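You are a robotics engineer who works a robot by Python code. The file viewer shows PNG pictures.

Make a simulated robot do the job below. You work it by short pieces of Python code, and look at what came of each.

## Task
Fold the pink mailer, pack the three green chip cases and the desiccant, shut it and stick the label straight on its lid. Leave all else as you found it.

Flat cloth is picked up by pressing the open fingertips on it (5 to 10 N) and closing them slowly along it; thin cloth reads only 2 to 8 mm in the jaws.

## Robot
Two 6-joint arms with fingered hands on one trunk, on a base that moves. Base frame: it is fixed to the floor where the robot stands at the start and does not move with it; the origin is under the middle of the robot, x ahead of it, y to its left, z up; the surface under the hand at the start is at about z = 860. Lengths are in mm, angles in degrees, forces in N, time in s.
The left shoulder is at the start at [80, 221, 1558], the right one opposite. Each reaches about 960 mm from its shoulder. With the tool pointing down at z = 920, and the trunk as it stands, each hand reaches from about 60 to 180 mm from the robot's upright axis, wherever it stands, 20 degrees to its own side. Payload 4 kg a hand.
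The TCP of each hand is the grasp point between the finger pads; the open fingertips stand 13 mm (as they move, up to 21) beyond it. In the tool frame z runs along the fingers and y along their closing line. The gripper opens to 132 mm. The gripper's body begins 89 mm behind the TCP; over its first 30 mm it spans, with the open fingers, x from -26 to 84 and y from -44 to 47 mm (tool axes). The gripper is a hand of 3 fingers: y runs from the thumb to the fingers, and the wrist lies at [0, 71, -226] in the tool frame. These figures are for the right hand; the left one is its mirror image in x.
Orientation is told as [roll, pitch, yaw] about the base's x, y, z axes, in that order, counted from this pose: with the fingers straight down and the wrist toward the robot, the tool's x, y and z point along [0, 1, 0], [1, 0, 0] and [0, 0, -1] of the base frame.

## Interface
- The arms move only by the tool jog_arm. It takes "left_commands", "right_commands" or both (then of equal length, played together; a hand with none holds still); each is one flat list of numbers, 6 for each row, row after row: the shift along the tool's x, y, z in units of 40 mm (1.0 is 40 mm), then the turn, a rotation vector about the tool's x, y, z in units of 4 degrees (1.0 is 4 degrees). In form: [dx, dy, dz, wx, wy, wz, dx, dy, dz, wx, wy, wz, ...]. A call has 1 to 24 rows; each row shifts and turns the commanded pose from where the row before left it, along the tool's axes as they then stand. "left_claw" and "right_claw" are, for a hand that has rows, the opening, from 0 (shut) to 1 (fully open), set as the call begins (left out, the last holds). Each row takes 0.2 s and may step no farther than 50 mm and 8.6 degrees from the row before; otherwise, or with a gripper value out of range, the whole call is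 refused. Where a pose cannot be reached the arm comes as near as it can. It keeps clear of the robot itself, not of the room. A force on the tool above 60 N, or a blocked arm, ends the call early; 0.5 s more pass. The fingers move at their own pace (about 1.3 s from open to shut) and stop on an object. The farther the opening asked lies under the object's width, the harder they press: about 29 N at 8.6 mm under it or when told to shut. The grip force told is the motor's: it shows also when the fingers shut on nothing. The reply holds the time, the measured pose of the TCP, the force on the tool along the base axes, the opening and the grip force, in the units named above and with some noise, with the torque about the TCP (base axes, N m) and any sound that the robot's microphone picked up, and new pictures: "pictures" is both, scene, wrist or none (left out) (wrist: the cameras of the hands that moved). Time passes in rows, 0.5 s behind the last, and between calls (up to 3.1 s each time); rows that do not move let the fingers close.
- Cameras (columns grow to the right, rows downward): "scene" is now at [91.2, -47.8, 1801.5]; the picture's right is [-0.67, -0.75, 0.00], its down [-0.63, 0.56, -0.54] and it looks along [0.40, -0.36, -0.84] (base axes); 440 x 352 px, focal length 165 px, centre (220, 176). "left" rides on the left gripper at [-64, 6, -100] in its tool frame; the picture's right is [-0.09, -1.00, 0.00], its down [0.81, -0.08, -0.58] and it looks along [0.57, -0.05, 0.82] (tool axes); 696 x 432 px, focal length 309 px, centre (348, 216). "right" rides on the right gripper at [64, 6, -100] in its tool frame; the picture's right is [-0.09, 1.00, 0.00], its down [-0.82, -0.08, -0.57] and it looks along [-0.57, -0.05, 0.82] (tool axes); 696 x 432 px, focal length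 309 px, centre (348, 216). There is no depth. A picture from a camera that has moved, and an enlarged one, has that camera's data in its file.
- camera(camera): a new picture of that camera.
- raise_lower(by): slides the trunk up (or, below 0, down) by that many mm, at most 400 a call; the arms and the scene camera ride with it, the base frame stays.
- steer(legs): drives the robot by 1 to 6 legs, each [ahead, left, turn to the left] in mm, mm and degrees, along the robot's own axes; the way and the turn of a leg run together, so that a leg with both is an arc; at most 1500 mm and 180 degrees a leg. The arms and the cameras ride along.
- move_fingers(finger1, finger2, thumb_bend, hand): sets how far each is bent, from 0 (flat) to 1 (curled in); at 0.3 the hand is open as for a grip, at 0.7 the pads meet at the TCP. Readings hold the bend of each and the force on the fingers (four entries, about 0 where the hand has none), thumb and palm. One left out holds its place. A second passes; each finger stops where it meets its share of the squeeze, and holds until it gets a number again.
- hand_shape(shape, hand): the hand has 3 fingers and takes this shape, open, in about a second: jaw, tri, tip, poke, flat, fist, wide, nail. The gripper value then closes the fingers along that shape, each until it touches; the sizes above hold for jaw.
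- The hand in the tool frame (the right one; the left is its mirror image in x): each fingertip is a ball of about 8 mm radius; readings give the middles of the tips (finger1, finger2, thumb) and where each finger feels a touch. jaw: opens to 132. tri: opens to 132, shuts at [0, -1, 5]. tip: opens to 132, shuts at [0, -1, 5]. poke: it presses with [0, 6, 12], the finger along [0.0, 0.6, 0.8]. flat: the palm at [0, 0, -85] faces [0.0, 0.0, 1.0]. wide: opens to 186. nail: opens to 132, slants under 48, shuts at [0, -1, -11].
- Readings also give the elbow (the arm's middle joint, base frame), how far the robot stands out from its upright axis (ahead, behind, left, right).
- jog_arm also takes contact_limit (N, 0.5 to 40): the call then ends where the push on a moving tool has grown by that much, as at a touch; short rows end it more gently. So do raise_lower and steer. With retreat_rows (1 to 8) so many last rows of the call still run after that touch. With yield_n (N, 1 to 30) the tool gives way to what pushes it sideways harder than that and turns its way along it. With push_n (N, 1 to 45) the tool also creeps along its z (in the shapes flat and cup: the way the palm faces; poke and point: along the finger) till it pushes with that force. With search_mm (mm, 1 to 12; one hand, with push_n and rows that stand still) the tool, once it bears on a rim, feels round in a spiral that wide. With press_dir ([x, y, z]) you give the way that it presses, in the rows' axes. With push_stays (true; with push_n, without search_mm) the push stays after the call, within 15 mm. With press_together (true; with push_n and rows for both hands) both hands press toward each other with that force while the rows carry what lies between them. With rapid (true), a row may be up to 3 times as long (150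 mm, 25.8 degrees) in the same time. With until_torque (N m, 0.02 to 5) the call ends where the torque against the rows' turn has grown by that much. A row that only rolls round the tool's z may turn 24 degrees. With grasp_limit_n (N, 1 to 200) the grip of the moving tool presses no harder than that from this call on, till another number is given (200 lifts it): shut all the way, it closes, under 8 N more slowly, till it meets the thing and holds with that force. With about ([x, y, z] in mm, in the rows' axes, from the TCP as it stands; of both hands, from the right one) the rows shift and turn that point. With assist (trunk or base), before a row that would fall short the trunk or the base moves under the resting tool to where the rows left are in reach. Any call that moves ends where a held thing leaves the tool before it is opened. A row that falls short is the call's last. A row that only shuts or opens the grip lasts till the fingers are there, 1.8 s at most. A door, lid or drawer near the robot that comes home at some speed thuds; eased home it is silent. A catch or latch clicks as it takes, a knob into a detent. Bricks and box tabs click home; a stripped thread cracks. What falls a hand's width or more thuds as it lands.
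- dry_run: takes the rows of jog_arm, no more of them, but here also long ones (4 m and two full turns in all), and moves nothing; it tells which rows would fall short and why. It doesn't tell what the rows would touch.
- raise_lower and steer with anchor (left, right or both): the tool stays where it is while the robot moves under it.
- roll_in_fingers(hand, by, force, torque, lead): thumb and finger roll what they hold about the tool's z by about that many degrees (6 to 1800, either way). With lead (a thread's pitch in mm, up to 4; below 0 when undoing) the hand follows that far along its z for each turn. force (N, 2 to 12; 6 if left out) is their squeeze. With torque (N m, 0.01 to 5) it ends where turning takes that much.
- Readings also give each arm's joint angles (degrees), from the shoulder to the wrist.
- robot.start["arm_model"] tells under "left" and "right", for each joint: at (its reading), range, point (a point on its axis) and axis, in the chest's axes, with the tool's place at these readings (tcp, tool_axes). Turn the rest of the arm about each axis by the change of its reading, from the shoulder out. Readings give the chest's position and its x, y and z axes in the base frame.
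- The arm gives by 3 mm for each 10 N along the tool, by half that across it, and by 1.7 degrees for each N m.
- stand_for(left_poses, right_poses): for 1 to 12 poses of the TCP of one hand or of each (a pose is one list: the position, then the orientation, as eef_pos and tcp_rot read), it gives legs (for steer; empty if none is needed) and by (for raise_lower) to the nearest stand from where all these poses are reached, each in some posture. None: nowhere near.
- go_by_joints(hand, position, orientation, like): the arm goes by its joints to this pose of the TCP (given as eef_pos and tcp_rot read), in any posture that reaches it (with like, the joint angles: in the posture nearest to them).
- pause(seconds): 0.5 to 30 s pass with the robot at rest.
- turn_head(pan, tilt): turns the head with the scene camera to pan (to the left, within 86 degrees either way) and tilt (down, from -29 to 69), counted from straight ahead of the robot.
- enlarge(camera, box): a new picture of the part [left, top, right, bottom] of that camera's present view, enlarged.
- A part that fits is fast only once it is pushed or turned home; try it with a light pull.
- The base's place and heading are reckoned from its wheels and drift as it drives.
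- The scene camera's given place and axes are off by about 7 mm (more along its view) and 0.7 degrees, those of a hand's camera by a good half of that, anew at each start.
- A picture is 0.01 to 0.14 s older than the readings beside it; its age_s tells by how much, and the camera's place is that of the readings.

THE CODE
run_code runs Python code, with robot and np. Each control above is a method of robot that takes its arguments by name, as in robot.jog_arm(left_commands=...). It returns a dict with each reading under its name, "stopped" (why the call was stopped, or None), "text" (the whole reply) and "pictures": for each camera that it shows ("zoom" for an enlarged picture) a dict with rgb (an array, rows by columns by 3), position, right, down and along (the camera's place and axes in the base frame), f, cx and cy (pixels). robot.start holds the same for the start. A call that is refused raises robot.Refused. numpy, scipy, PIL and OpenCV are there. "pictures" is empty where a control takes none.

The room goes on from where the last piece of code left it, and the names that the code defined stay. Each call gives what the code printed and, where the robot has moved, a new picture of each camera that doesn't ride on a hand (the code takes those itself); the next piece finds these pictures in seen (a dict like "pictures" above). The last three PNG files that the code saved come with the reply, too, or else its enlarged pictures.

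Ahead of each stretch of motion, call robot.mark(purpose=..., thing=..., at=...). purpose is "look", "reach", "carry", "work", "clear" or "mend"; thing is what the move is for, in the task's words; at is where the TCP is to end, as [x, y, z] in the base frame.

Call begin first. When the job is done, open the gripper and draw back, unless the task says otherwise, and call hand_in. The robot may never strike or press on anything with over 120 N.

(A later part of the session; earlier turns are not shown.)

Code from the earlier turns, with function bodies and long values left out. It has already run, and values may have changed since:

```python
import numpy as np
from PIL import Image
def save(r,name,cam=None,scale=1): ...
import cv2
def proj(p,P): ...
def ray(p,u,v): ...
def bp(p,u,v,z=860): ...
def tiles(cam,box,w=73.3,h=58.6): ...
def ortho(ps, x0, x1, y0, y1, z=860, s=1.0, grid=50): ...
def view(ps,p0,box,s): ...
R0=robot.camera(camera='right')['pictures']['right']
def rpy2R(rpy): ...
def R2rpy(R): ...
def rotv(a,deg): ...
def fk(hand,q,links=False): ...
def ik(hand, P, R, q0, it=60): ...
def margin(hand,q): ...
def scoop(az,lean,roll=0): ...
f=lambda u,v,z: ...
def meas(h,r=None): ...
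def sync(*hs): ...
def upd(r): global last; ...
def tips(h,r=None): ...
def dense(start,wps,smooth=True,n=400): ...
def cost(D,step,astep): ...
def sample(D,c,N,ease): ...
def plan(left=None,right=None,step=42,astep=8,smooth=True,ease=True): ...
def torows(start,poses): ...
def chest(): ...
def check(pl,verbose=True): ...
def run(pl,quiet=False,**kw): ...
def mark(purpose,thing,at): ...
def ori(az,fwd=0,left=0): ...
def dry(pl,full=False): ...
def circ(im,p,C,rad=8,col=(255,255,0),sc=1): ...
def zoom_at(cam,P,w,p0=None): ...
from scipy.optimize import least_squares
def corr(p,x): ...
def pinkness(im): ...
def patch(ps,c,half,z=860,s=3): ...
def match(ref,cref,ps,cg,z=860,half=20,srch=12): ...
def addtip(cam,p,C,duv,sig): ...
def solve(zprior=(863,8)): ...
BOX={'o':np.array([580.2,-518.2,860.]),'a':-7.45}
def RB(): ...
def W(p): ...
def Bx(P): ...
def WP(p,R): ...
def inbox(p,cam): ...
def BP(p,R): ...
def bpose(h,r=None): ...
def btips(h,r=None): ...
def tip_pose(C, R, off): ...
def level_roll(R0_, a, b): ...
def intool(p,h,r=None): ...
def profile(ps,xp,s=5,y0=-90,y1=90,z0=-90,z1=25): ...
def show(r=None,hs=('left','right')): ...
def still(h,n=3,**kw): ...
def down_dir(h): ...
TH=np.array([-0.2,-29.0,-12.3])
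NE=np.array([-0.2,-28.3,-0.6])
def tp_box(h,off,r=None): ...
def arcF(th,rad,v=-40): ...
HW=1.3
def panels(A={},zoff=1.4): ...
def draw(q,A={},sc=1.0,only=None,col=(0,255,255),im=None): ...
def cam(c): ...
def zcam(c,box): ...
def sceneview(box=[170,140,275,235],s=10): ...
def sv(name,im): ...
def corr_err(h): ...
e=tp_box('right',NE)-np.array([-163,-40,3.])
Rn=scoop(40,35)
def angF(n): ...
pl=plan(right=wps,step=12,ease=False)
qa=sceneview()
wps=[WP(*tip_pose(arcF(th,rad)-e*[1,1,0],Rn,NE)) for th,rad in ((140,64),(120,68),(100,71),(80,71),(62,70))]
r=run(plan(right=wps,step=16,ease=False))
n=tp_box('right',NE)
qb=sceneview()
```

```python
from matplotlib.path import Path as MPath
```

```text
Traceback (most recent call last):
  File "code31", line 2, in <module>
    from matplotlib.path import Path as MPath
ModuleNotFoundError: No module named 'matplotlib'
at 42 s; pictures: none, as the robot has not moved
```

```python
q=intool(R0,'right',robot.start)
Image.fromarray(np.vstack([np.hstack([profile([q],0,y1=0,s=5),profile([q],12,y0=0,s=5)]),np.hstack([profile([q],10,y1=0,s=5),profile([q],22,y0=0,s=5)])])).save('a.png')
A={'F':77,'FL':-10,'FR':-10}
sv('b.png',draw(cam('right'),A,sc=2,only=['F','FL','FR'])); sv('c.png',draw(cam('left'),A,sc=2,only=['F','FL','FR']))
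```

```text
at 42 s; pictures: a.png, b.png, c.png
```

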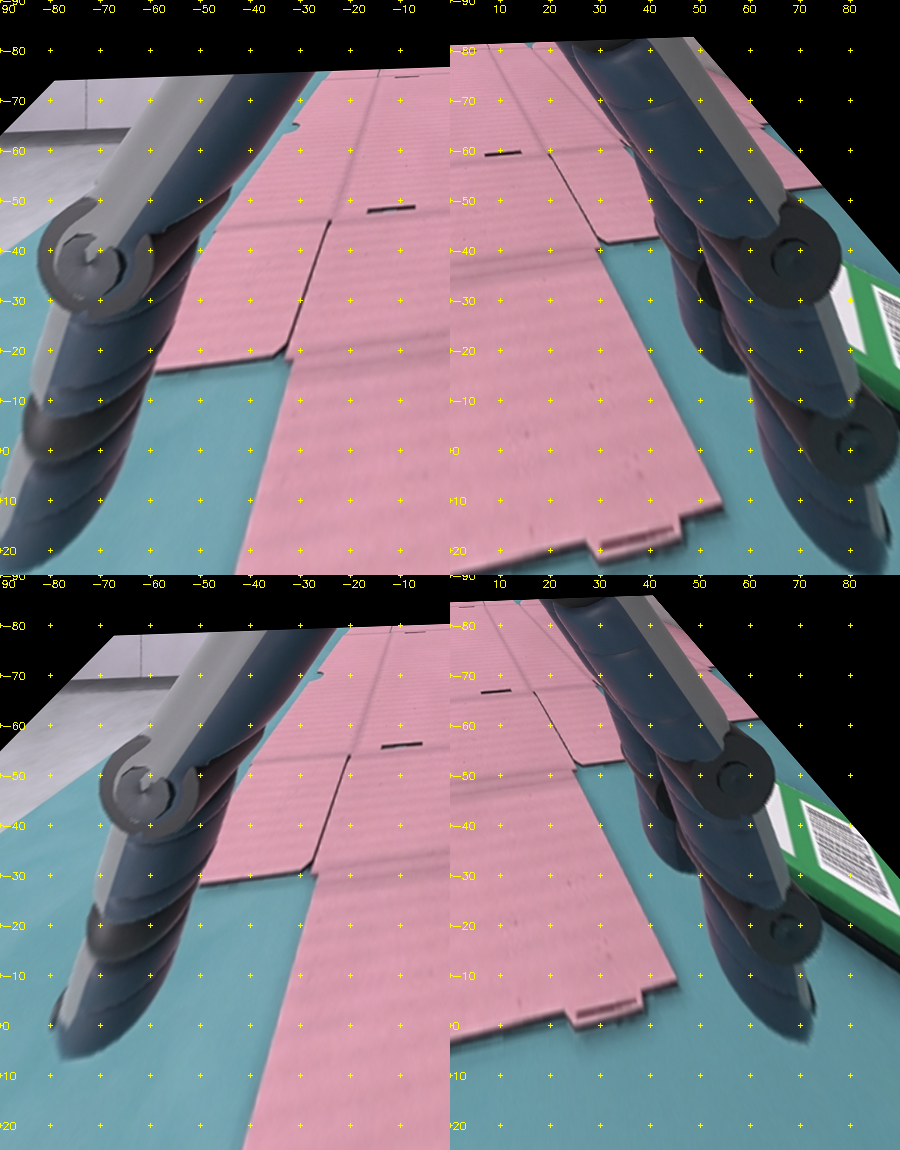

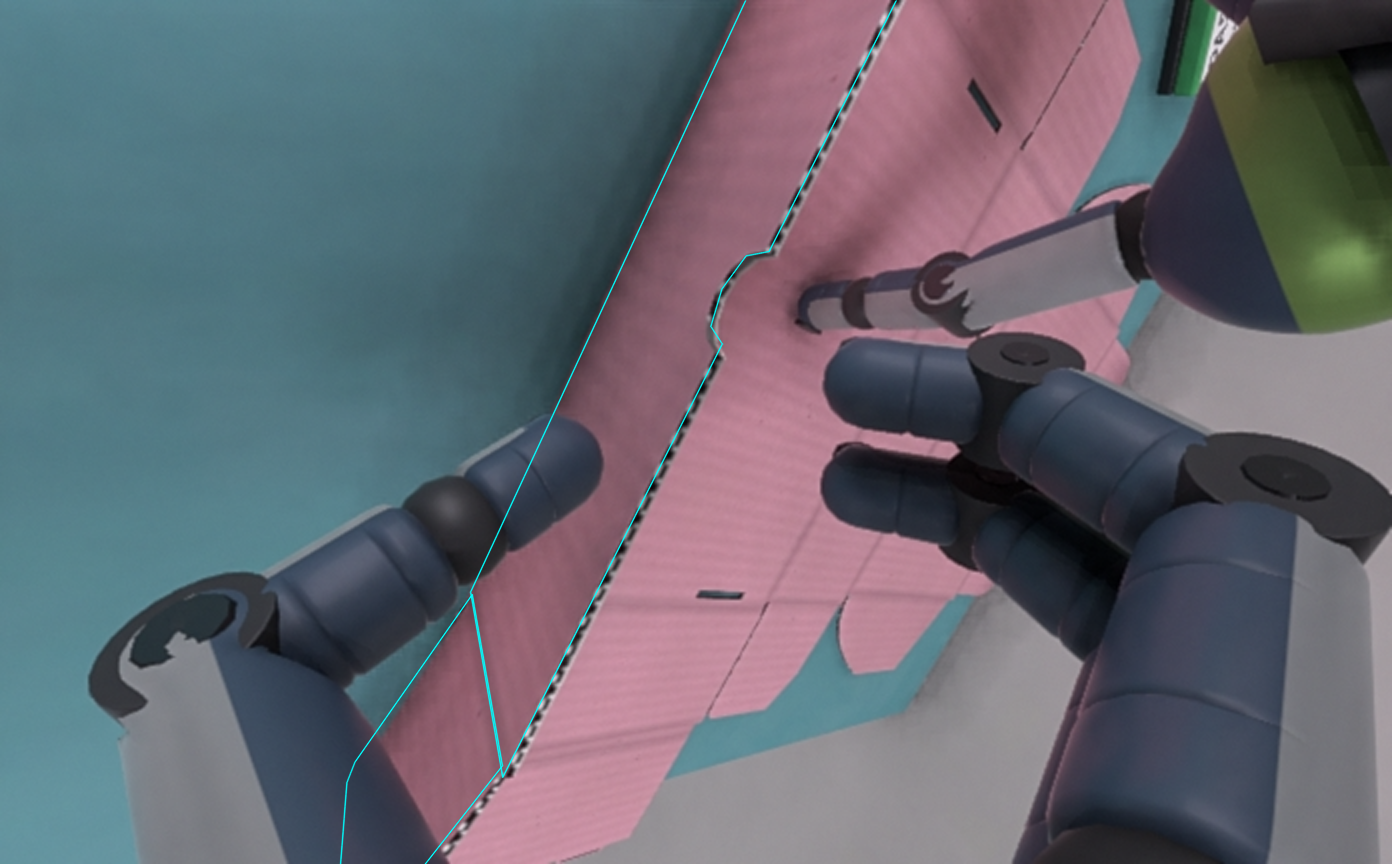

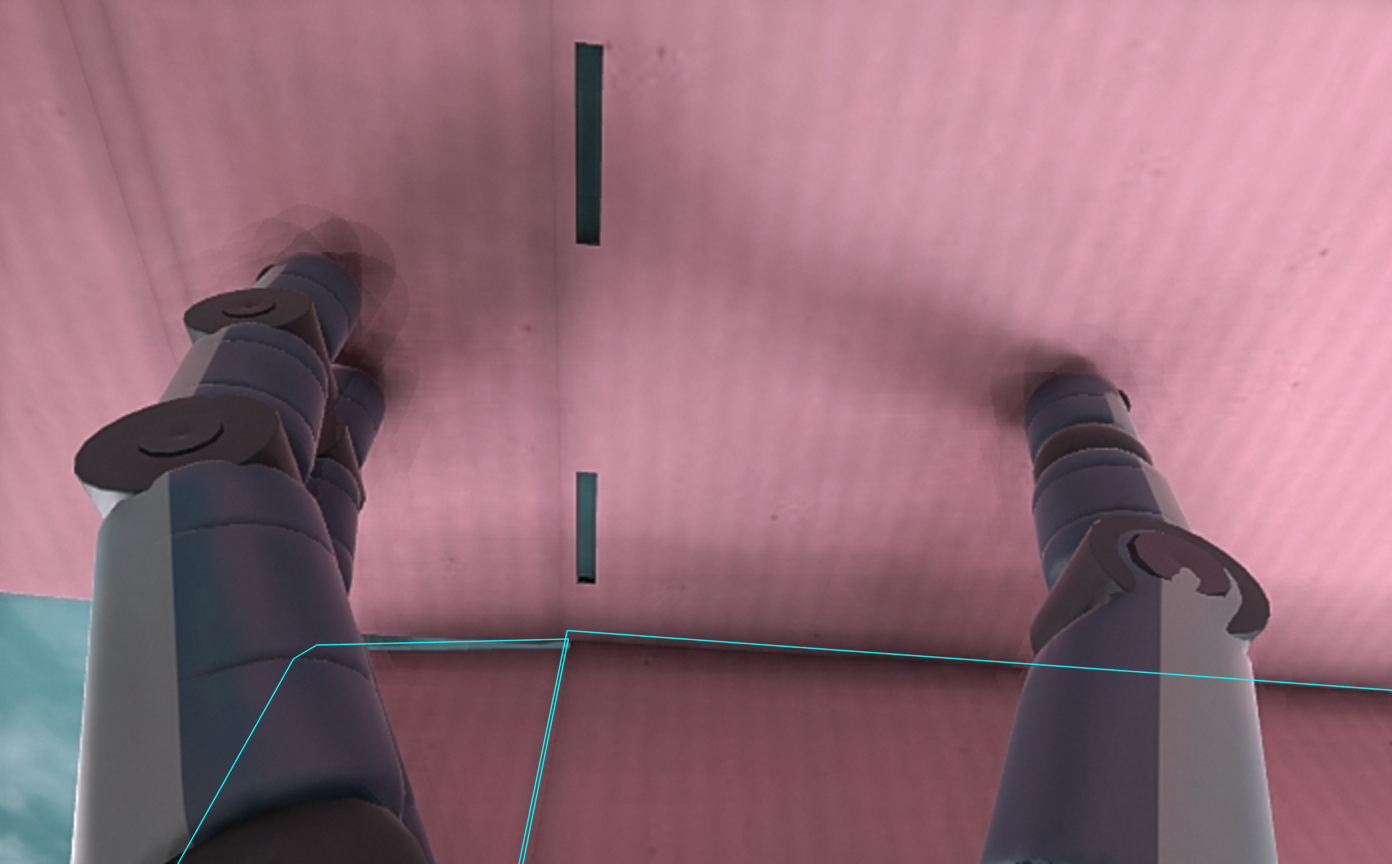

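```python
def chain(pts,rs,name,n=3):
    out=[]
    for i in range(len(pts)-1):
        for t in np.arange(n)/n: out.append((name,np.array(pts[i])*(1-t)+np.array(pts[i+1])*t,rs[i]*(1-t)+rs[i+1]*t))
    out.append((name+'tip',np.array(pts[-1],float),rs[-1])); return out
def handmodel(h,shape='jaw',op=132):
    if shape=='nail':
        th=[(-27,-92),(-66,-52),(-45,-27),(-29,-12.3)]; fi=[(25,-95),(57.5,-53),(44.5,-24),(27.5,-10.5)]
    else:
        t=op/132; b=4*t*(1-t)*7
        mix=lambda c,o,k:(c[0]*(1-t)+o[0]*t,c[1]*(1-t)+o[1]*t+b*k)
        th=[(-27,-92),mix((-36,-38),(-60,-46),.4),mix((-23,-13),(-68,-17),.8),mix((-9,4),(-75,4),1)]
        fi=[(25,-95),mix((35,-40),(58,-49),.4),mix((22,-14),(67,-19),.8),mix((8,5),(74,5),1)]
    S=chain([(0,y,z) for y,z in th],[12,11,9.5,8.5],'th')
    for x,nm in ((12,'f1'),(-12,'f2')): S+=chain([(x,y,z) for y,z in fi],[10,10,8.5,7.3],nm)
    S+=[('palm',np.array([0,y,z]),29) for y in (-17,0,17) for z in (-112,-125)]
    S+=chain([(0,0,-140),(0,71,-226)],[36,52],'wrist')
    S+=[('cam',np.array([66,6,-103]),20),('cam',np.array([45,6,-115]),12),('cable',np.array([66,20,-125]),12),('clamp',np.array([-38,0,-122]),12)]
    C=np.array([s[1] for s in S],float)
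    if h=='left': C[:,0]*=-1
    return [s[0] for s in S],C,np.array([s[2] for s in S],float)
def polydist(C,P):
    n=np.cross(P[1]-P[0],P[2]-P[0]); 
    if np.linalg.norm(n)<1e-6: n=np.cross(P[1]-P[0],P[3]-P[0])
    n/=np.linalg.norm(n); a=(P[1]-P[0])/np.linalg.norm(P[1]-P[0]); b=np.cross(n,a)
    Q=np.stack([(P-P[0])@a,(P-P[0])@b],1).astype(np.float32); out=[]
    for c in C:
        d=cv2.pointPolygonTest(Q,(float((c-P[0])@a),float((c-P[0])@b)),True)
        out.append(np.hypot(min(d,0),(c-P[0])@n))
    return np.array(out)
def clear(h,pose,A,shape='jaw',op=132,other=None,thr=8,skip=()):
    nm,C,rad=handmodel(h,shape,op); C=pose[0]+C@pose[1].T; res=[]
    for k,P in panels(A,zoff=0)[0].items():
        if k.startswith('slot') or k in skip: continue
        d=polydist(C,P)-rad-1.4; i=d.argmin()
        if d[i]<thr: res.append('%s-%s %.0f'%(k,nm[i],d[i]))
    d=C[:,2]-rad; i=d.argmin()
    if d[i]<3: res.append('table-%s %.0f'%(nm[i],d[i]))
    if other is not None:
        oh='left' if h=='right' else 'right'
        n2,C2,r2=handmodel(oh,*other[1:]); C2=other[0][0]+C2@other[0][1].T
        D=np.linalg.norm(C[:,None]-C2[None],axis=2)-rad[:,None]-r2[None]; i,j=np.unravel_index(D.argmin(),D.shape)
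        if D[i,j]<30: res.append('OTHER %s-%s %.0f'%(nm[i],n2[j],D[i,j]))
    return res
def onpanel(A,k,u,v,off=-9.9):
    return (panels(A)[1][k]@np.array([u,v,HW+off,1]))[:3]
LHs=(bpose('left'),'jaw',132)
seq=[(77,-28,40),(80,-5,42),(86,20,50),(86,45,60),(82,70,72),(77,95,85),(73,120,97),(70,144,107)]
wps=[tip_pose((-128,-110,66),scoop(40,35),TH)]
for Fa,ea,az in seq:
    A={'F':Fa,'FR':ea}
    ps=tip_pose(onpanel(A,'FR',-79.5-32,-181),scoop(az,33),TH); wps.append(ps)
    if ea<-10: A['FR']=-10
    print(ea,ps[0]+ps[1]@TH,clear('right',ps,A,'nail',other=LHs))
sync('right')
pl=plan(right=[WP(*w) for w in wps],step=22); check(pl)
for p_,r_ in pl['right'][:8]: print(clear('right',(Bx(p_),RB().T@r_),{'F':77,'FR':-10},'nail'))
```

```text
-28 [-123.12 -169.21   24.07] ['F-f1 -3', 'FR-f1tip -8']
-5 [-100.   -179.91   30.18] ['FR-thtip 0']
20 [ -70.2  -180.71   34.03] ['FR-thtip 0']
45 [ -45.69 -170.13   35.74] ['FR-thtip 0']
70 [ -30.54 -150.17   40.49] ['FR-thtip 0']
95 [ -26.65 -124.55   46.34] ['FR-thtip -0']
120 [-33.6  -98.07  48.79] ['FR-thtip -0']
144 [-49.23 -76.47  46.37] ['FR-thtip -0']
right 18 margins [16, 17, 17, 18, 20, 22, 23, 23, 22, 23, 24, 24, 25, 25, 26, 26, 27, 27] end q [-15.65   8.76   0.    78.39  -7.01 -87.2  -90.43]
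[]
[]
[]
[]
['F-f1tip 1']
['F-f1 -7', 'FR-f1tip 3']
['F-f1 -6', 'FR-f1 -8']
['FR-thtip 2']
at 42 s; pictures: none, as the robot has not moved
```

```python
A0={'F':77,'FR':-10}
wps=[tip_pose((-116,-120,68),scoop(30,35),TH),tip_pose(onpanel(A0,'FR',-79.5-62,-178,-18),scoop(22,34),TH),tip_pose(onpanel(A0,'FR',-79.5-34,-181,-15),scoop(22,33),TH)]
for Fa,ea,az in [(84,12,35),(86,40,52),(82,70,70),(77,95,85),(73,120,97),(70,143,107)]:
    A={'F':Fa,'FR':ea}
    ps=tip_pose(onpanel(A,'FR',-79.5-32,-181),scoop(az,33),TH); wps.append(ps)
    print(ea,clear('right',ps,A,'nail',other=LHs))
pl=plan(right=[WP(*w) for w in wps],step=22); check(pl)
for p_,r_ in pl['right'][:10]: print(clear('right',(Bx(p_),RB().T@r_),A0,'nail'))
dry(pl)
```

```text
12 ['FR-thtip 0']
40 ['FR-thtip 0']
70 ['FR-thtip -0']
95 ['FR-thtip -0']
120 ['FR-thtip -0']
143 ['FR-thtip -0']
right 20 margins [16, 16, 17, 17, 17, 17, 18, 21, 21, 21, 22, 23, 23, 24, 25, 25, 26, 26, 27, 27] end q [-15.52   8.83   0.    78.34  -7.01 -87.21 -90.55]
[]
[]
[]
[]
[]
['FR-thtip 8']
[]
['FR-thtip 8']
['FR-thtip -7']
['FR-th -7']
every row is in reach
at 42 s; pictures: scene
```

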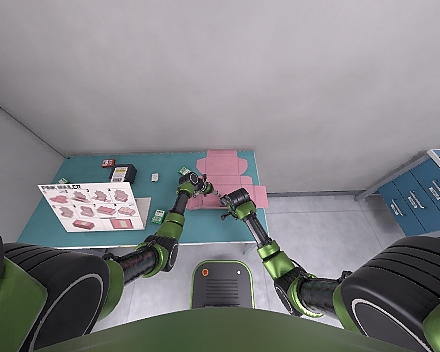

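```python
mark('work','pink mailer',W(wps[-1][0]))
r=run(pl); show(r,['left'])
A={'F':70,'FR':143,'FL':-10}
sv('a.png',draw(cam('right'),A,sc=2,only=['F','FR','base'])); sv('b.png',draw(sceneview(),A)); sv('c.png',draw(cam('left'),A,sc=2,only=['F','FR','base']))
```

```text
t 46.1 ["right joints allow a turn about the tool's z of: [60.0, -70.0]"]
right box [-57.32 -49.85  50.9 ] err [ 0.46 -2.22 -1.21] aerr 0.2 F [ 0.8  -1.51 -0.9 ] w 39.4 ff [0.0, 0.0, 0.0, 0.0, 0.7, 0.0] touch [None, None, [5.5, -28.4, -1.0]]
   tips [[-74.1, -36.9, 76.0], [-51.3, -29.8, 74.7], [-47.9, -79.6, 45.3]]
t 46.1 ["right joints allow a turn about the tool's z of: [60.0, -70.0]"]
left box [ 1.69 91.19 15.9 ] err [ 1.39 -0.62  0.4 ] aerr 0.2 F [-0.84  1.    7.2 ] w 131.5 ff [0.1, 2.7, 0.0, 0.1, 4.5, 0.0] touch [None, [13.8, 75.6, 10.8], [0.6, -75.3, 10.6]]
   tips [[13.7, 165.7, 13.6], [-10.4, 165.4, 10.0], [2.6, 16.5, 10.7]]
at 46 s; pictures: scene, a.png, b.png, c.png
```

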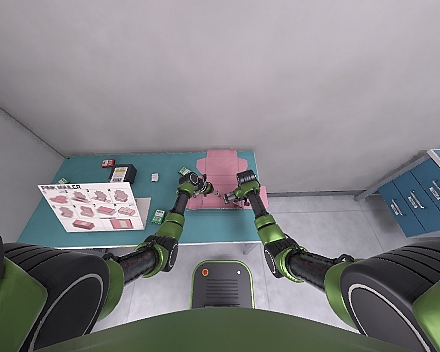

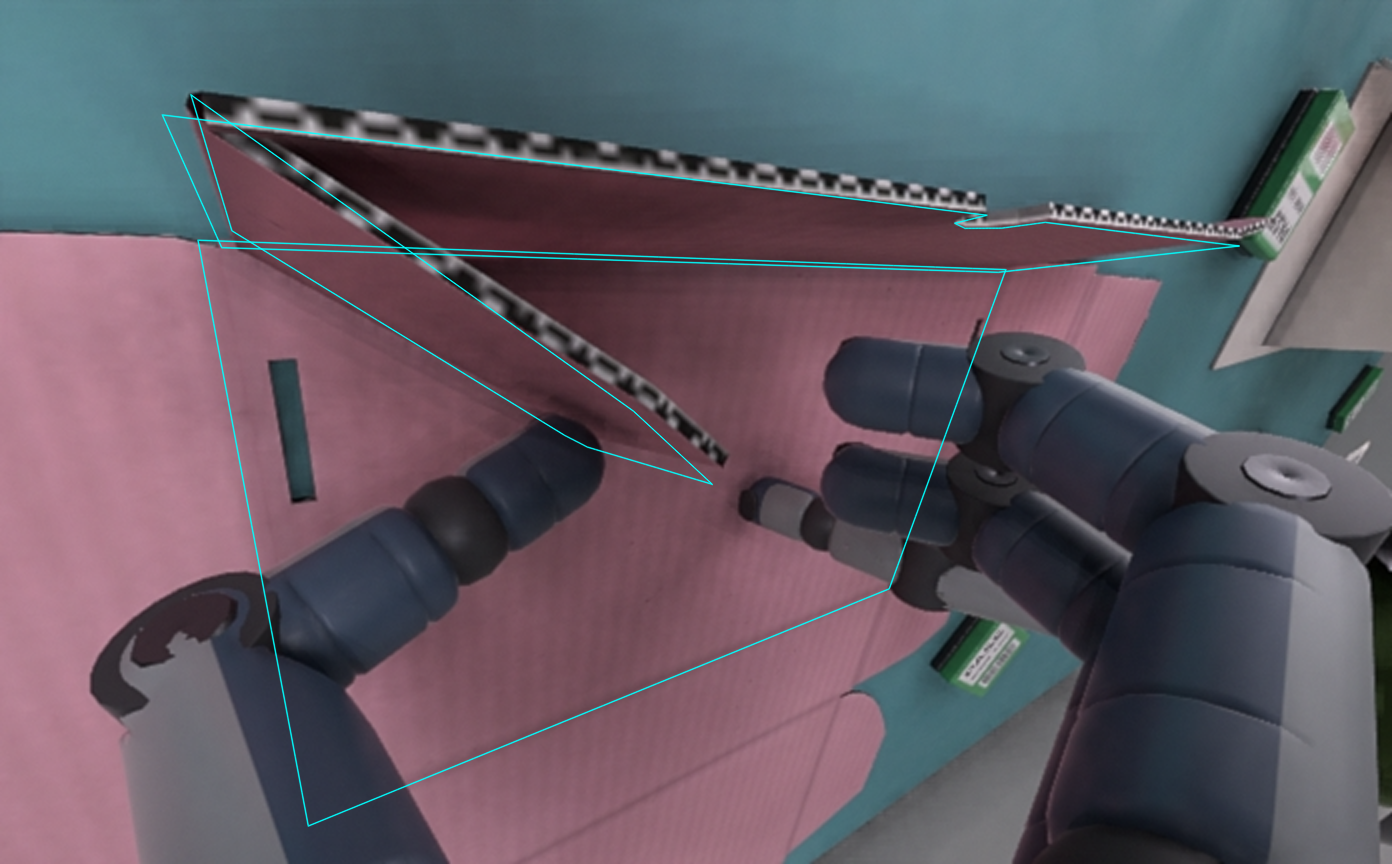

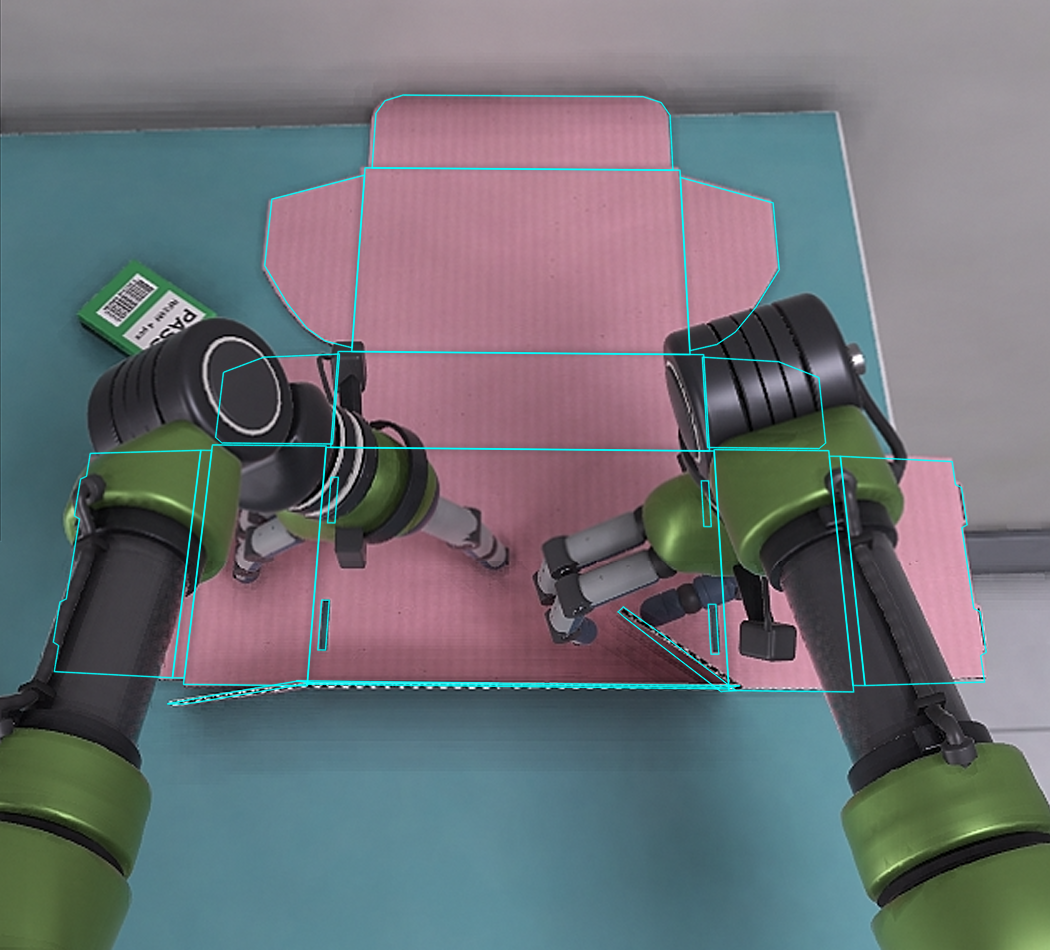

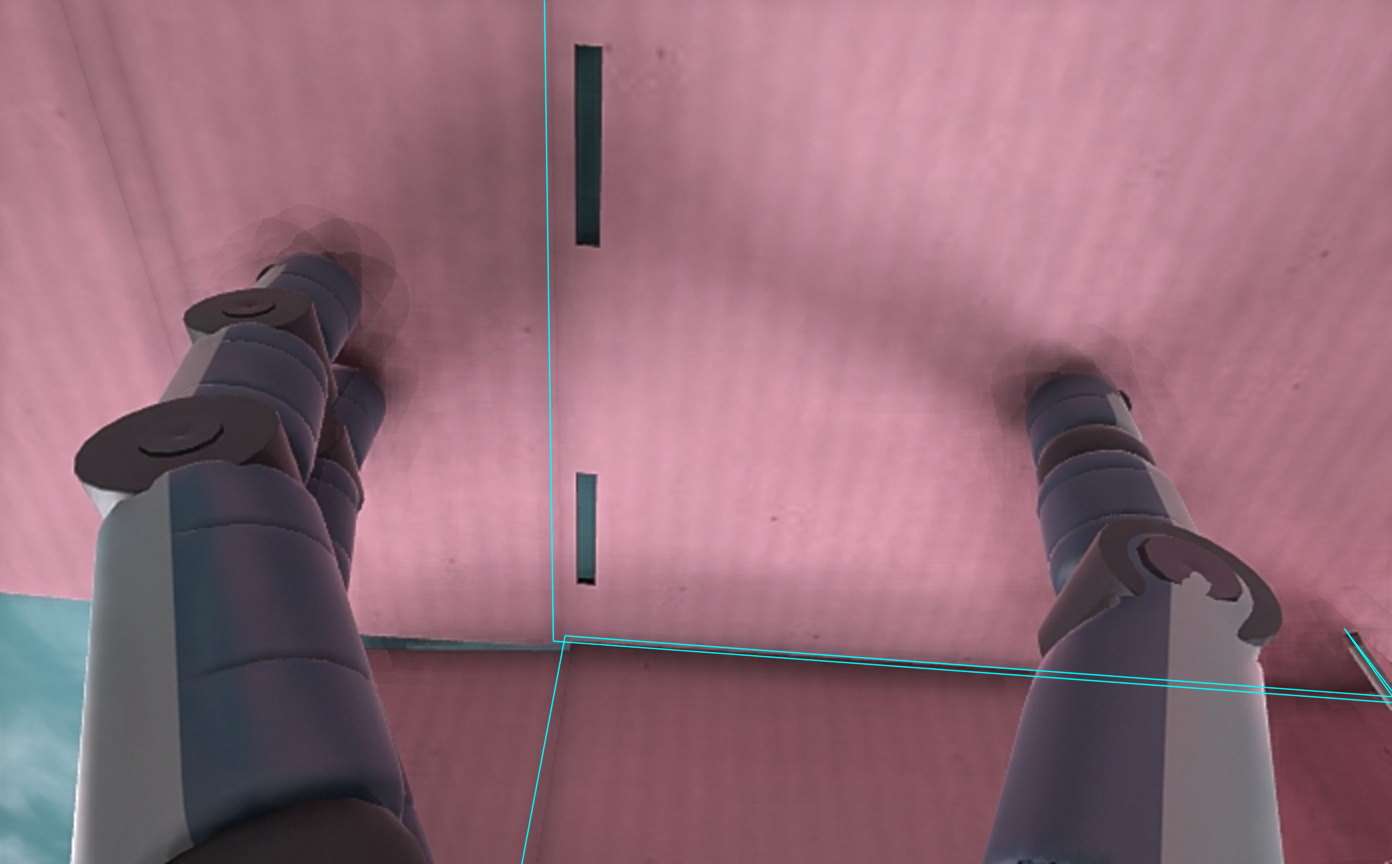

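```python
sync('right')
def arcR(th,rad,u,hv=-120,sg=-1):
    t=np.radians(th); return np.array([u,hv+sg*rad*np.cos(t),1.5+rad*np.sin(t)])
Rn=scoop(50,26)
wps=[tip_pose(onpanel({'F':74,'FR':115},'FR',-79.5-36,-186),scoop(97,33),TH),tip_pose((8,-135,55),scoop(85,32),TH),tip_pose((75,-200,32),scoop(58,28),NE),tip_pose((100,-206,4),Rn,NE)]
pl=plan(right=[WP(*w) for w in wps],step=32); check(pl)
for p_,r_ in pl['right']: print(clear('right',(Bx(p_),RB().T@r_),{'F':77,'FR':72},'nail',other=LHs))
dry(pl)
```

```text
right 10 margins [27, 26, 26, 25, 25, 26, 27, 29, 34, 29] end q [ -1.05  35.92   0.    31.13 -10.75 -76.78 -45.01]
['FR-th -11']
['FR-th -9']
['FR-th 1']
[]
[]
[]
[]
[]
[]
[]
every row is in reach
at 46 s; pictures: scene
```

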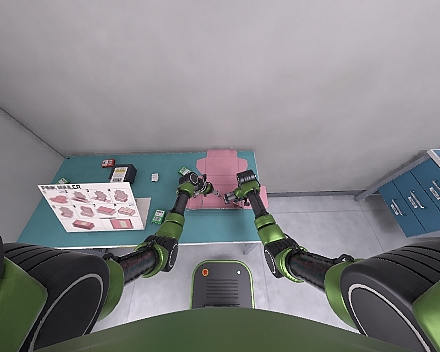

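```python
mark('reach','pink mailer',W(wps[-1][0]))
r=run(pl); print('nail',tp_box('right',NE))
A={'F':77,'FR':72,'FL':-10}
sv('a.png',draw(cam('right'),A,sc=2)); sv('b.png',draw(sceneview(),A))
```

```text
t 48.8 ["right joints allow a turn about the tool's z of: [20.0, -100.0]"]
right box [ 116.74 -184.72   15.  ] err [ 0.37  1.46 -0.87] aerr 0.1 F [-0.47 -0.26  0.4 ] w 40.2 ff [0.0, 0.1, 0.1, 0.1, 0.0, 0.0] touch None
   tips [[120.4, -161.3, 37.7], [138.6, -176.7, 36.5], [96.6, -209.2, 13.3]]
nail [ 100.37 -204.51    3.09]
at 49 s; pictures: scene, a.png, b.png
```

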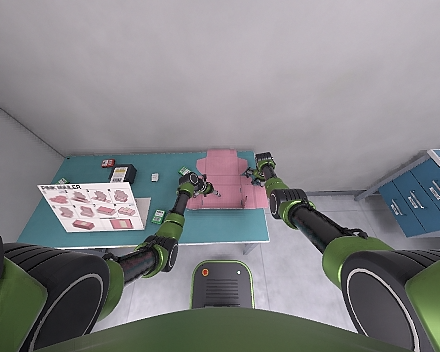

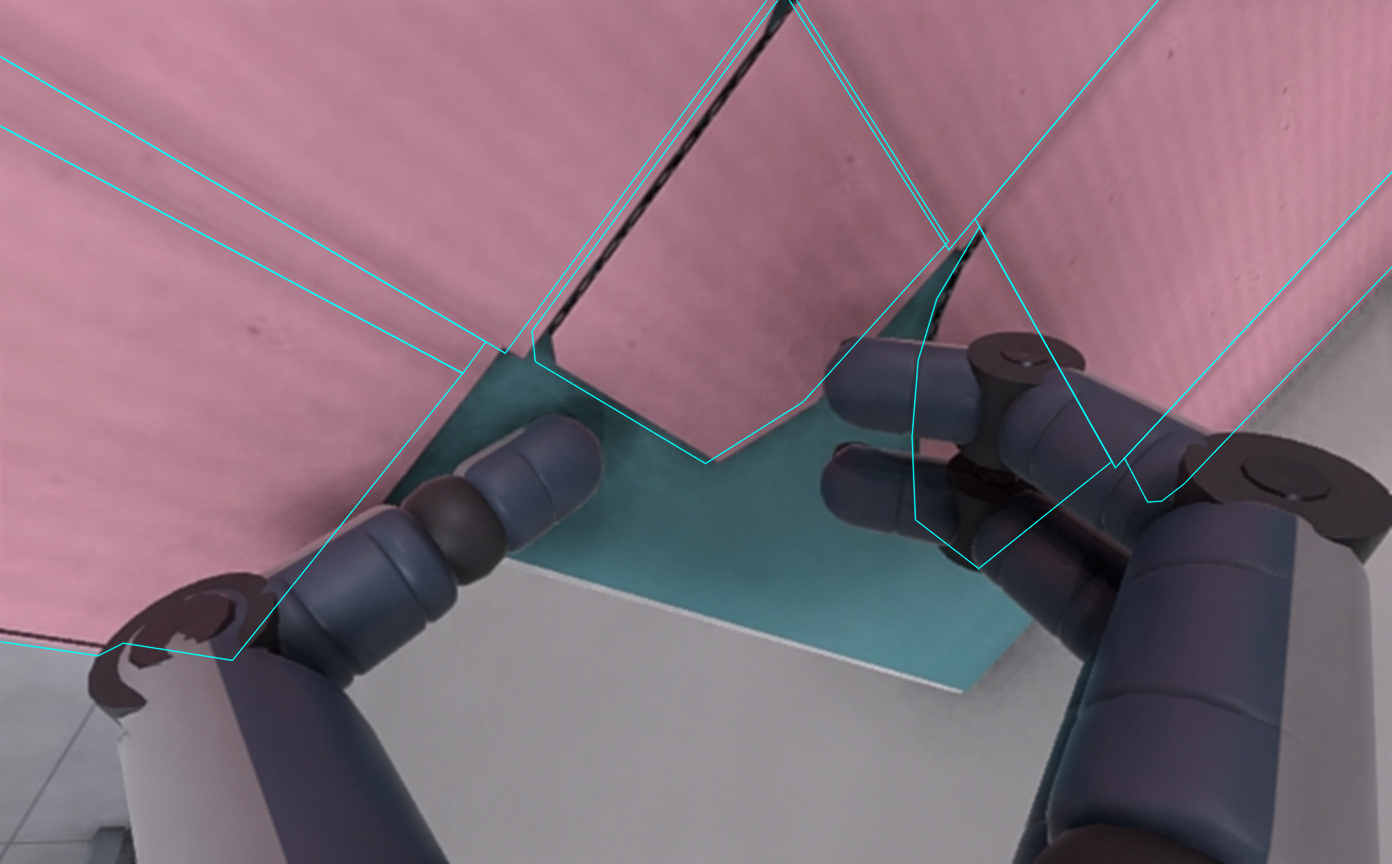

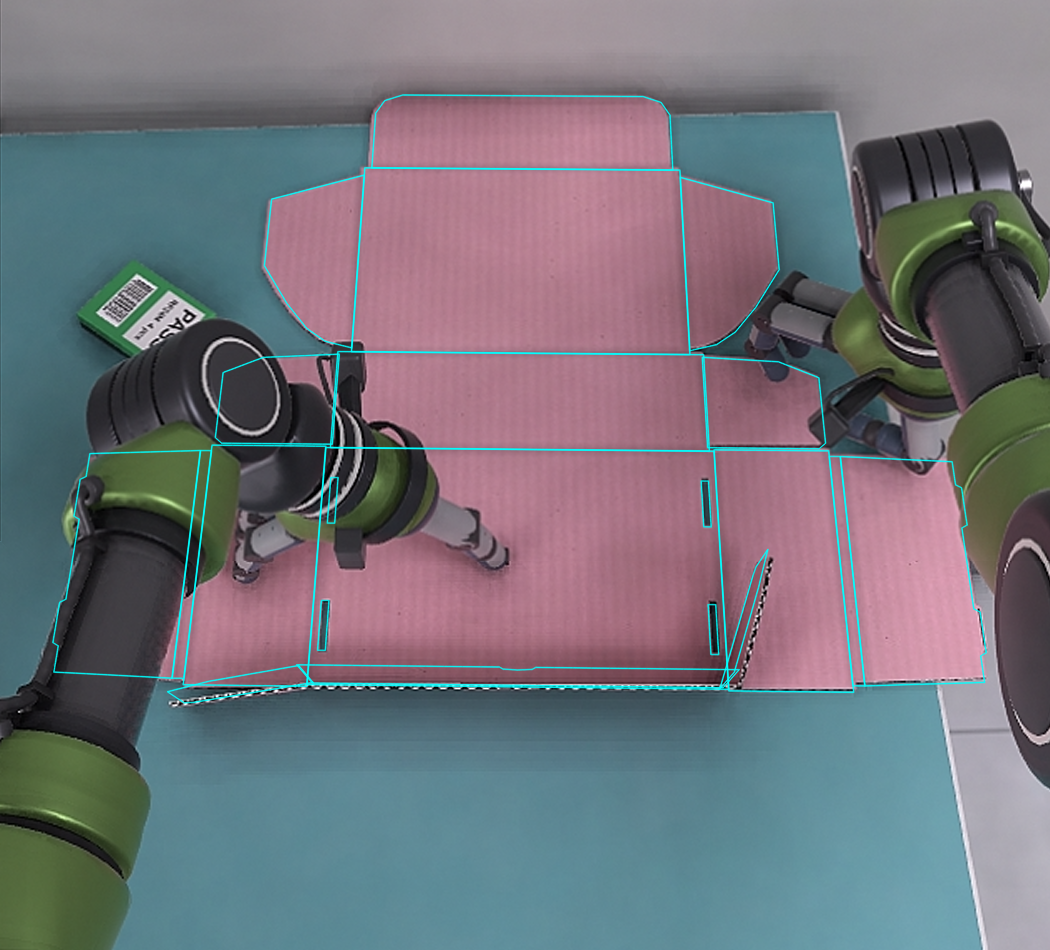

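```python
sync('right')
mark('work','pink mailer',W(tip_pose(arcR(12,72,100),Rn,NE)[0]))
r=run(plan(right=[WP(*tip_pose(p,Rn,NE)) for p in ((100,-202,-1.2),(100,-192.3,-1.2))],step=3.5,ease=False,smooth=False))
print('nail',tp_box('right',NE))
if r['right_finger forces'][4]>2:
    r=run(plan(right=[WP(*tip_pose(arcR(th,rad,100),Rn,NE)) for th,rad in ((4,72),(10,72),(20,72))],step=5,ease=False))
    print('nail',tp_box('right',NE))
A={'F':70,'FR':72,'FL':-10,'BR':20}
sv('a.png',draw(cam('right'),A,sc=2))
```

```text
t 50.5 ["right joints allow a turn about the tool's z of: [10.0, -100.0]"]
right box [ 116.08 -176.64   12.3 ] err [-0.28 -4.15  1.63] aerr 0.4 F [ 2.04 -7.9   4.6 ] w 41.0 ff [0.1, 0.0, 0.0, 0.0, 9.8, 0.0] touch [None, None, [5.0, -29.2, -2.3]]
   tips [[119.6, -153.0, 34.9], [138.0, -168.4, 33.7], [95.4, -201.2, 9.7]]
nail [  99.8  -196.6     0.57]
t 52.2 ["right joints allow a turn about the tool's z of: [50.0, -110.0]"]
right box [ 115.24 -169.39   38.5 ] err [-1.13 -1.55  0.51] aerr 0.4 F [ 1.41 -6.17  1.2 ] w 39.5 ff [0.1, 0.0, 0.0, 0.0, 6.3, 0.0] touch [None, None, [5.1, -28.2, -2.1]]
   tips [[118.8, -145.8, 61.1], [137.1, -161.1, 59.9], [96.0, -192.7, 37.1]]
nail [  98.96 -189.33   26.72]
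at 52 s; pictures: scene, a.png
```

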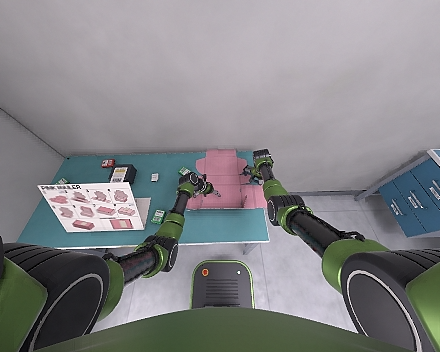

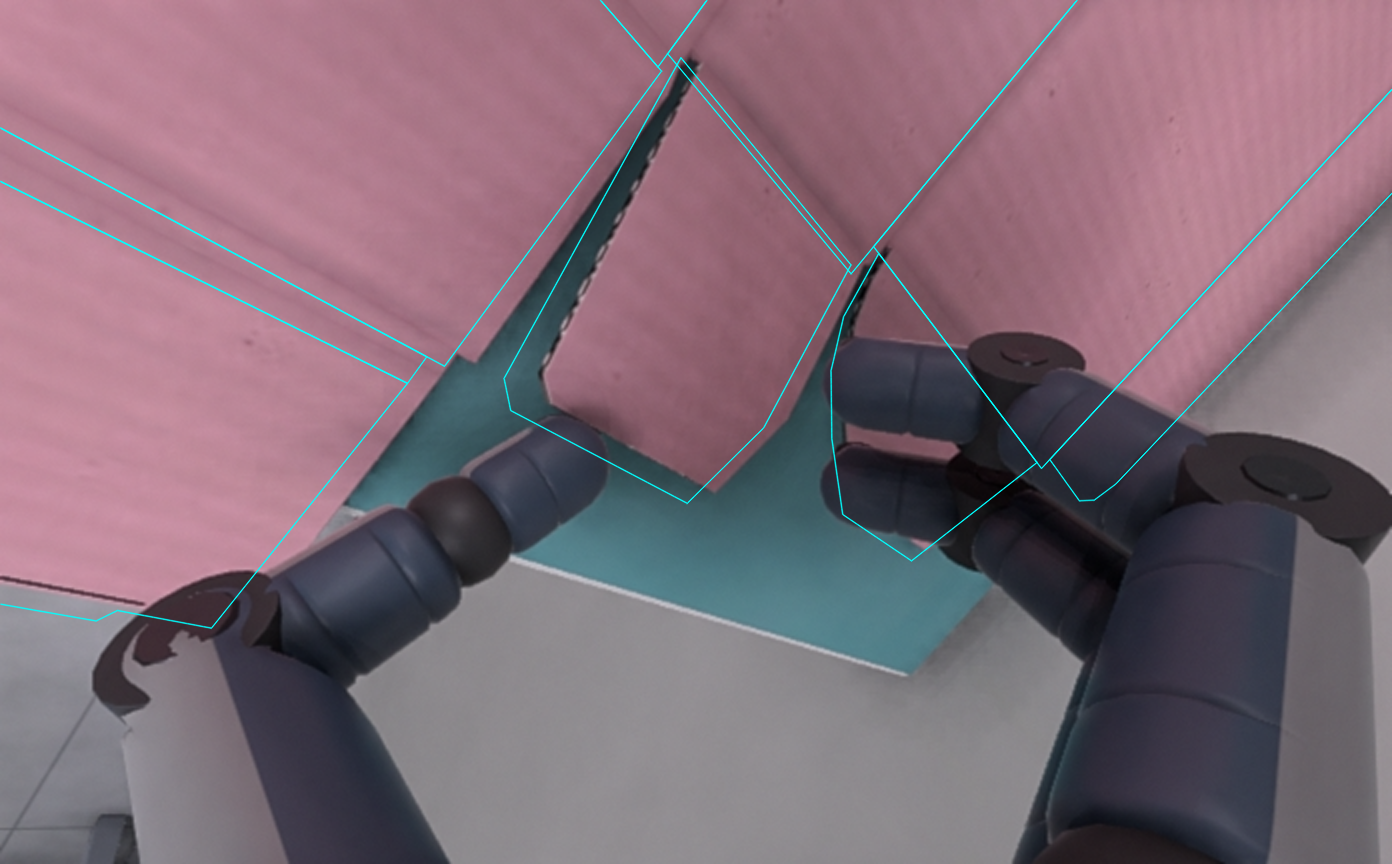

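```python
seq=((32,72.5,50),(46,72.5,50),(62,72.5,52),(78,72,55),(95,71,58),(112,69,62),(128,66,65),(142,64,68))
wps=[tip_pose(arcR(th,rad,100,-119),scoop(az,27),NE) for th,rad,az in seq]
for w,s_ in zip(wps,seq): print(clear('right',w,{'F':70,'FR':72,'BR':s_[0]},'nail',other=LHs))
pl=plan(right=[WP(*w) for w in wps],step=13,ease=False); check(pl)
mark('work','pink mailer',W(wps[-1][0]))
r=run(pl); print('nail',tp_box('right',NE))
def classes(im):
    f=im.astype(np.float32); s=f.sum(2)+30
    pk=np.clip(((f[...,0]-f[...,1])/(f[...,0]+f[...,1]+20))/0.11,0,1)*(f[...,0]>45)
    tl=((f[...,1]-f[...,0])/(f[...,0]+f[...,1]+20)>0.07)&(np.abs(f[...,2]-f[...,1])<0.22*f[...,1])&(f[...,1]>35)
    return pk.astype(np.float32),tl.astype(np.float32)
def fitbox(qs,A,free=(),use=None,pose=True,apply=True,rng=(5,3,2,1.5)):
    A=dict(A); x=np.r_[0,0,0,[A.get(k,0) for k in free]].astype(float); CL=[classes(q['rgb']) for q in qs]
    def pts(x,q):
        B=dict(A); B.update(dict(zip(free,x[3:]))); top,M=panels(B,1.4); bot,_=panels(B,-1.4); out=[];tan=[]
        Rz=rotv([0,0,1],x[2]); t=np.r_[x[:2],0]
        for k in top:
            if use and k not in use: continue
            n=M[k][:3,2]; P=top[k] if (q['position']-top[k][0])@n>0 else bot[k]
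            for i in range(len(P)):
                a,b=P[i],P[(i+1)%len(P)]; L=np.linalg.norm(top[k][i]-top[k][(i+1)%len(P)]); m=int(round(L/4,3))
                if m<2: continue
                s=(np.arange(1,m)/m)[:,None]; out.append(a+(b-a)*s); tan.append(np.tile((b-a)/L,(m-1,1)))
        return np.vstack(out)@Rz.T+t,np.vstack(tan)@Rz.T
    for rg in rng:
        obs=[]
        for q,(pk,tl) in zip(qs,CL):
            P,T=pts(x,q); uv,d=proj(q,P); uv2,_=proj(q,P+T); t=uv2-uv; t/=np.linalg.norm(t,axis=1)[:,None]+1e-9; n=np.stack([-t[:,1],t[:,0]],1)
            sc=q['f']/np.maximum(d,1); s=np.linspace(-1,1,41)[None]*((rg+2.5)*sc)[:,None]
            X_=(uv[:,0,None]+n[:,0,None]*s-.5).astype(np.float32); Y_=(uv[:,1,None]+n[:,1,None]*s-.5).astype(np.float32)
            a=cv2.remap(pk,X_,Y_,cv2.INTER_LINEAR); b=cv2.remap(tl,X_,Y_,cv2.INTER_LINEAR); idx=[];tg=[]
            for i in range(len(P)):
                if d[i]<30: continue
                for sg in (1,-1):
                    aa=a[i,::sg];bb=b[i,::sg];ss=s[i,::sg]
                    if aa[:3].min()>.7 and bb[-2:].min()>.5 and aa[-3:].max()<.3:
                        j=np.argmax(aa<.5); s0=ss[j-1]+(ss[j]-ss[j-1])*(aa[j-1]-.5)/(aa[j-1]-aa[j]); idx.append(i); tg.append(uv[i]+n[i]*s0)
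            obs.append((q,np.array(idx,int),np.array(tg).reshape(-1,2),n[idx],sc[idx]))
        x0=x.copy()
        def res(x):
            o=[((proj(q,pts(x,q)[0][idx])[0]-tg)*n).sum(1)/sc for q,idx,tg,n,sc in obs if len(idx)]
            return np.r_[np.concatenate(o),x[:3]*(0.02 if pose else 100),(x[3:]-x0[3:])*0.02]
        s=least_squares(res,x,loss='soft_l1',f_scale=0.5); x=s.x
    print('fit n',[len(o[1]) for o in obs],'rms %.2f'%np.sqrt((s.fun**2).mean()),'pose',x[:3],dict(zip(free,x[3:].round(1).tolist())))
    if apply and pose: BOX['o']=W(np.r_[x[:2],0]); BOX['a']+=x[2]
    A.update(dict(zip(free,x[3:].tolist()))); return A
A={'F':70,'FR':72,'FL':-10,'BR':142}
A=fitbox([sceneview()],A,free=('F','FL')); print(BOX)
sv('a.png',draw(cam('right'),A,sc=2)); sv('b.png',draw(sceneview(),A))
```

```text
['BR-thtip -1']
['BR-thtip -2']
['BR-thtip -2']
['BR-thtip -2']
['BR-thtip -3']
['BR-thtip -2']
['BR-thtip -0']
['BR-thtip 1']
right 12 margins [28, 25, 24, 22, 22, 21, 22, 23, 24, 26, 29, 33] end q [-14.51  36.29   0.    37.41 -10.52 -81.84 -50.68]
t 55.1 ["right joints allow a turn about the tool's z of: [30.0, -110.0]"]
right box [108.44 -44.11  53.2 ] err [-0.93  0.75 -0.02] aerr 0.4 F [ 0.15 -0.38  0.4 ] w 40.1 ff [0.0, 0.0, 0.1, 0.0, 0.5, 0.0] touch [None, None, [5.8, -29.7, -0.8]]
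   tips [[104.4, -21.1, 76.3], [126.6, -29.9, 74.9], [96.7, -72.7, 49.2]]
nail [ 99.17 -67.88  40.93]
fit n [281] rms 1.28 pose [2.93 1.32 1.09] {'F': 70.2, 'FL': 0.4}
{'o': array([ 583.28, -517.27,  860.  ]), 'a': np.float64(-6.362374221278194)}
at 55 s; pictures: scene, a.png, b.png
```

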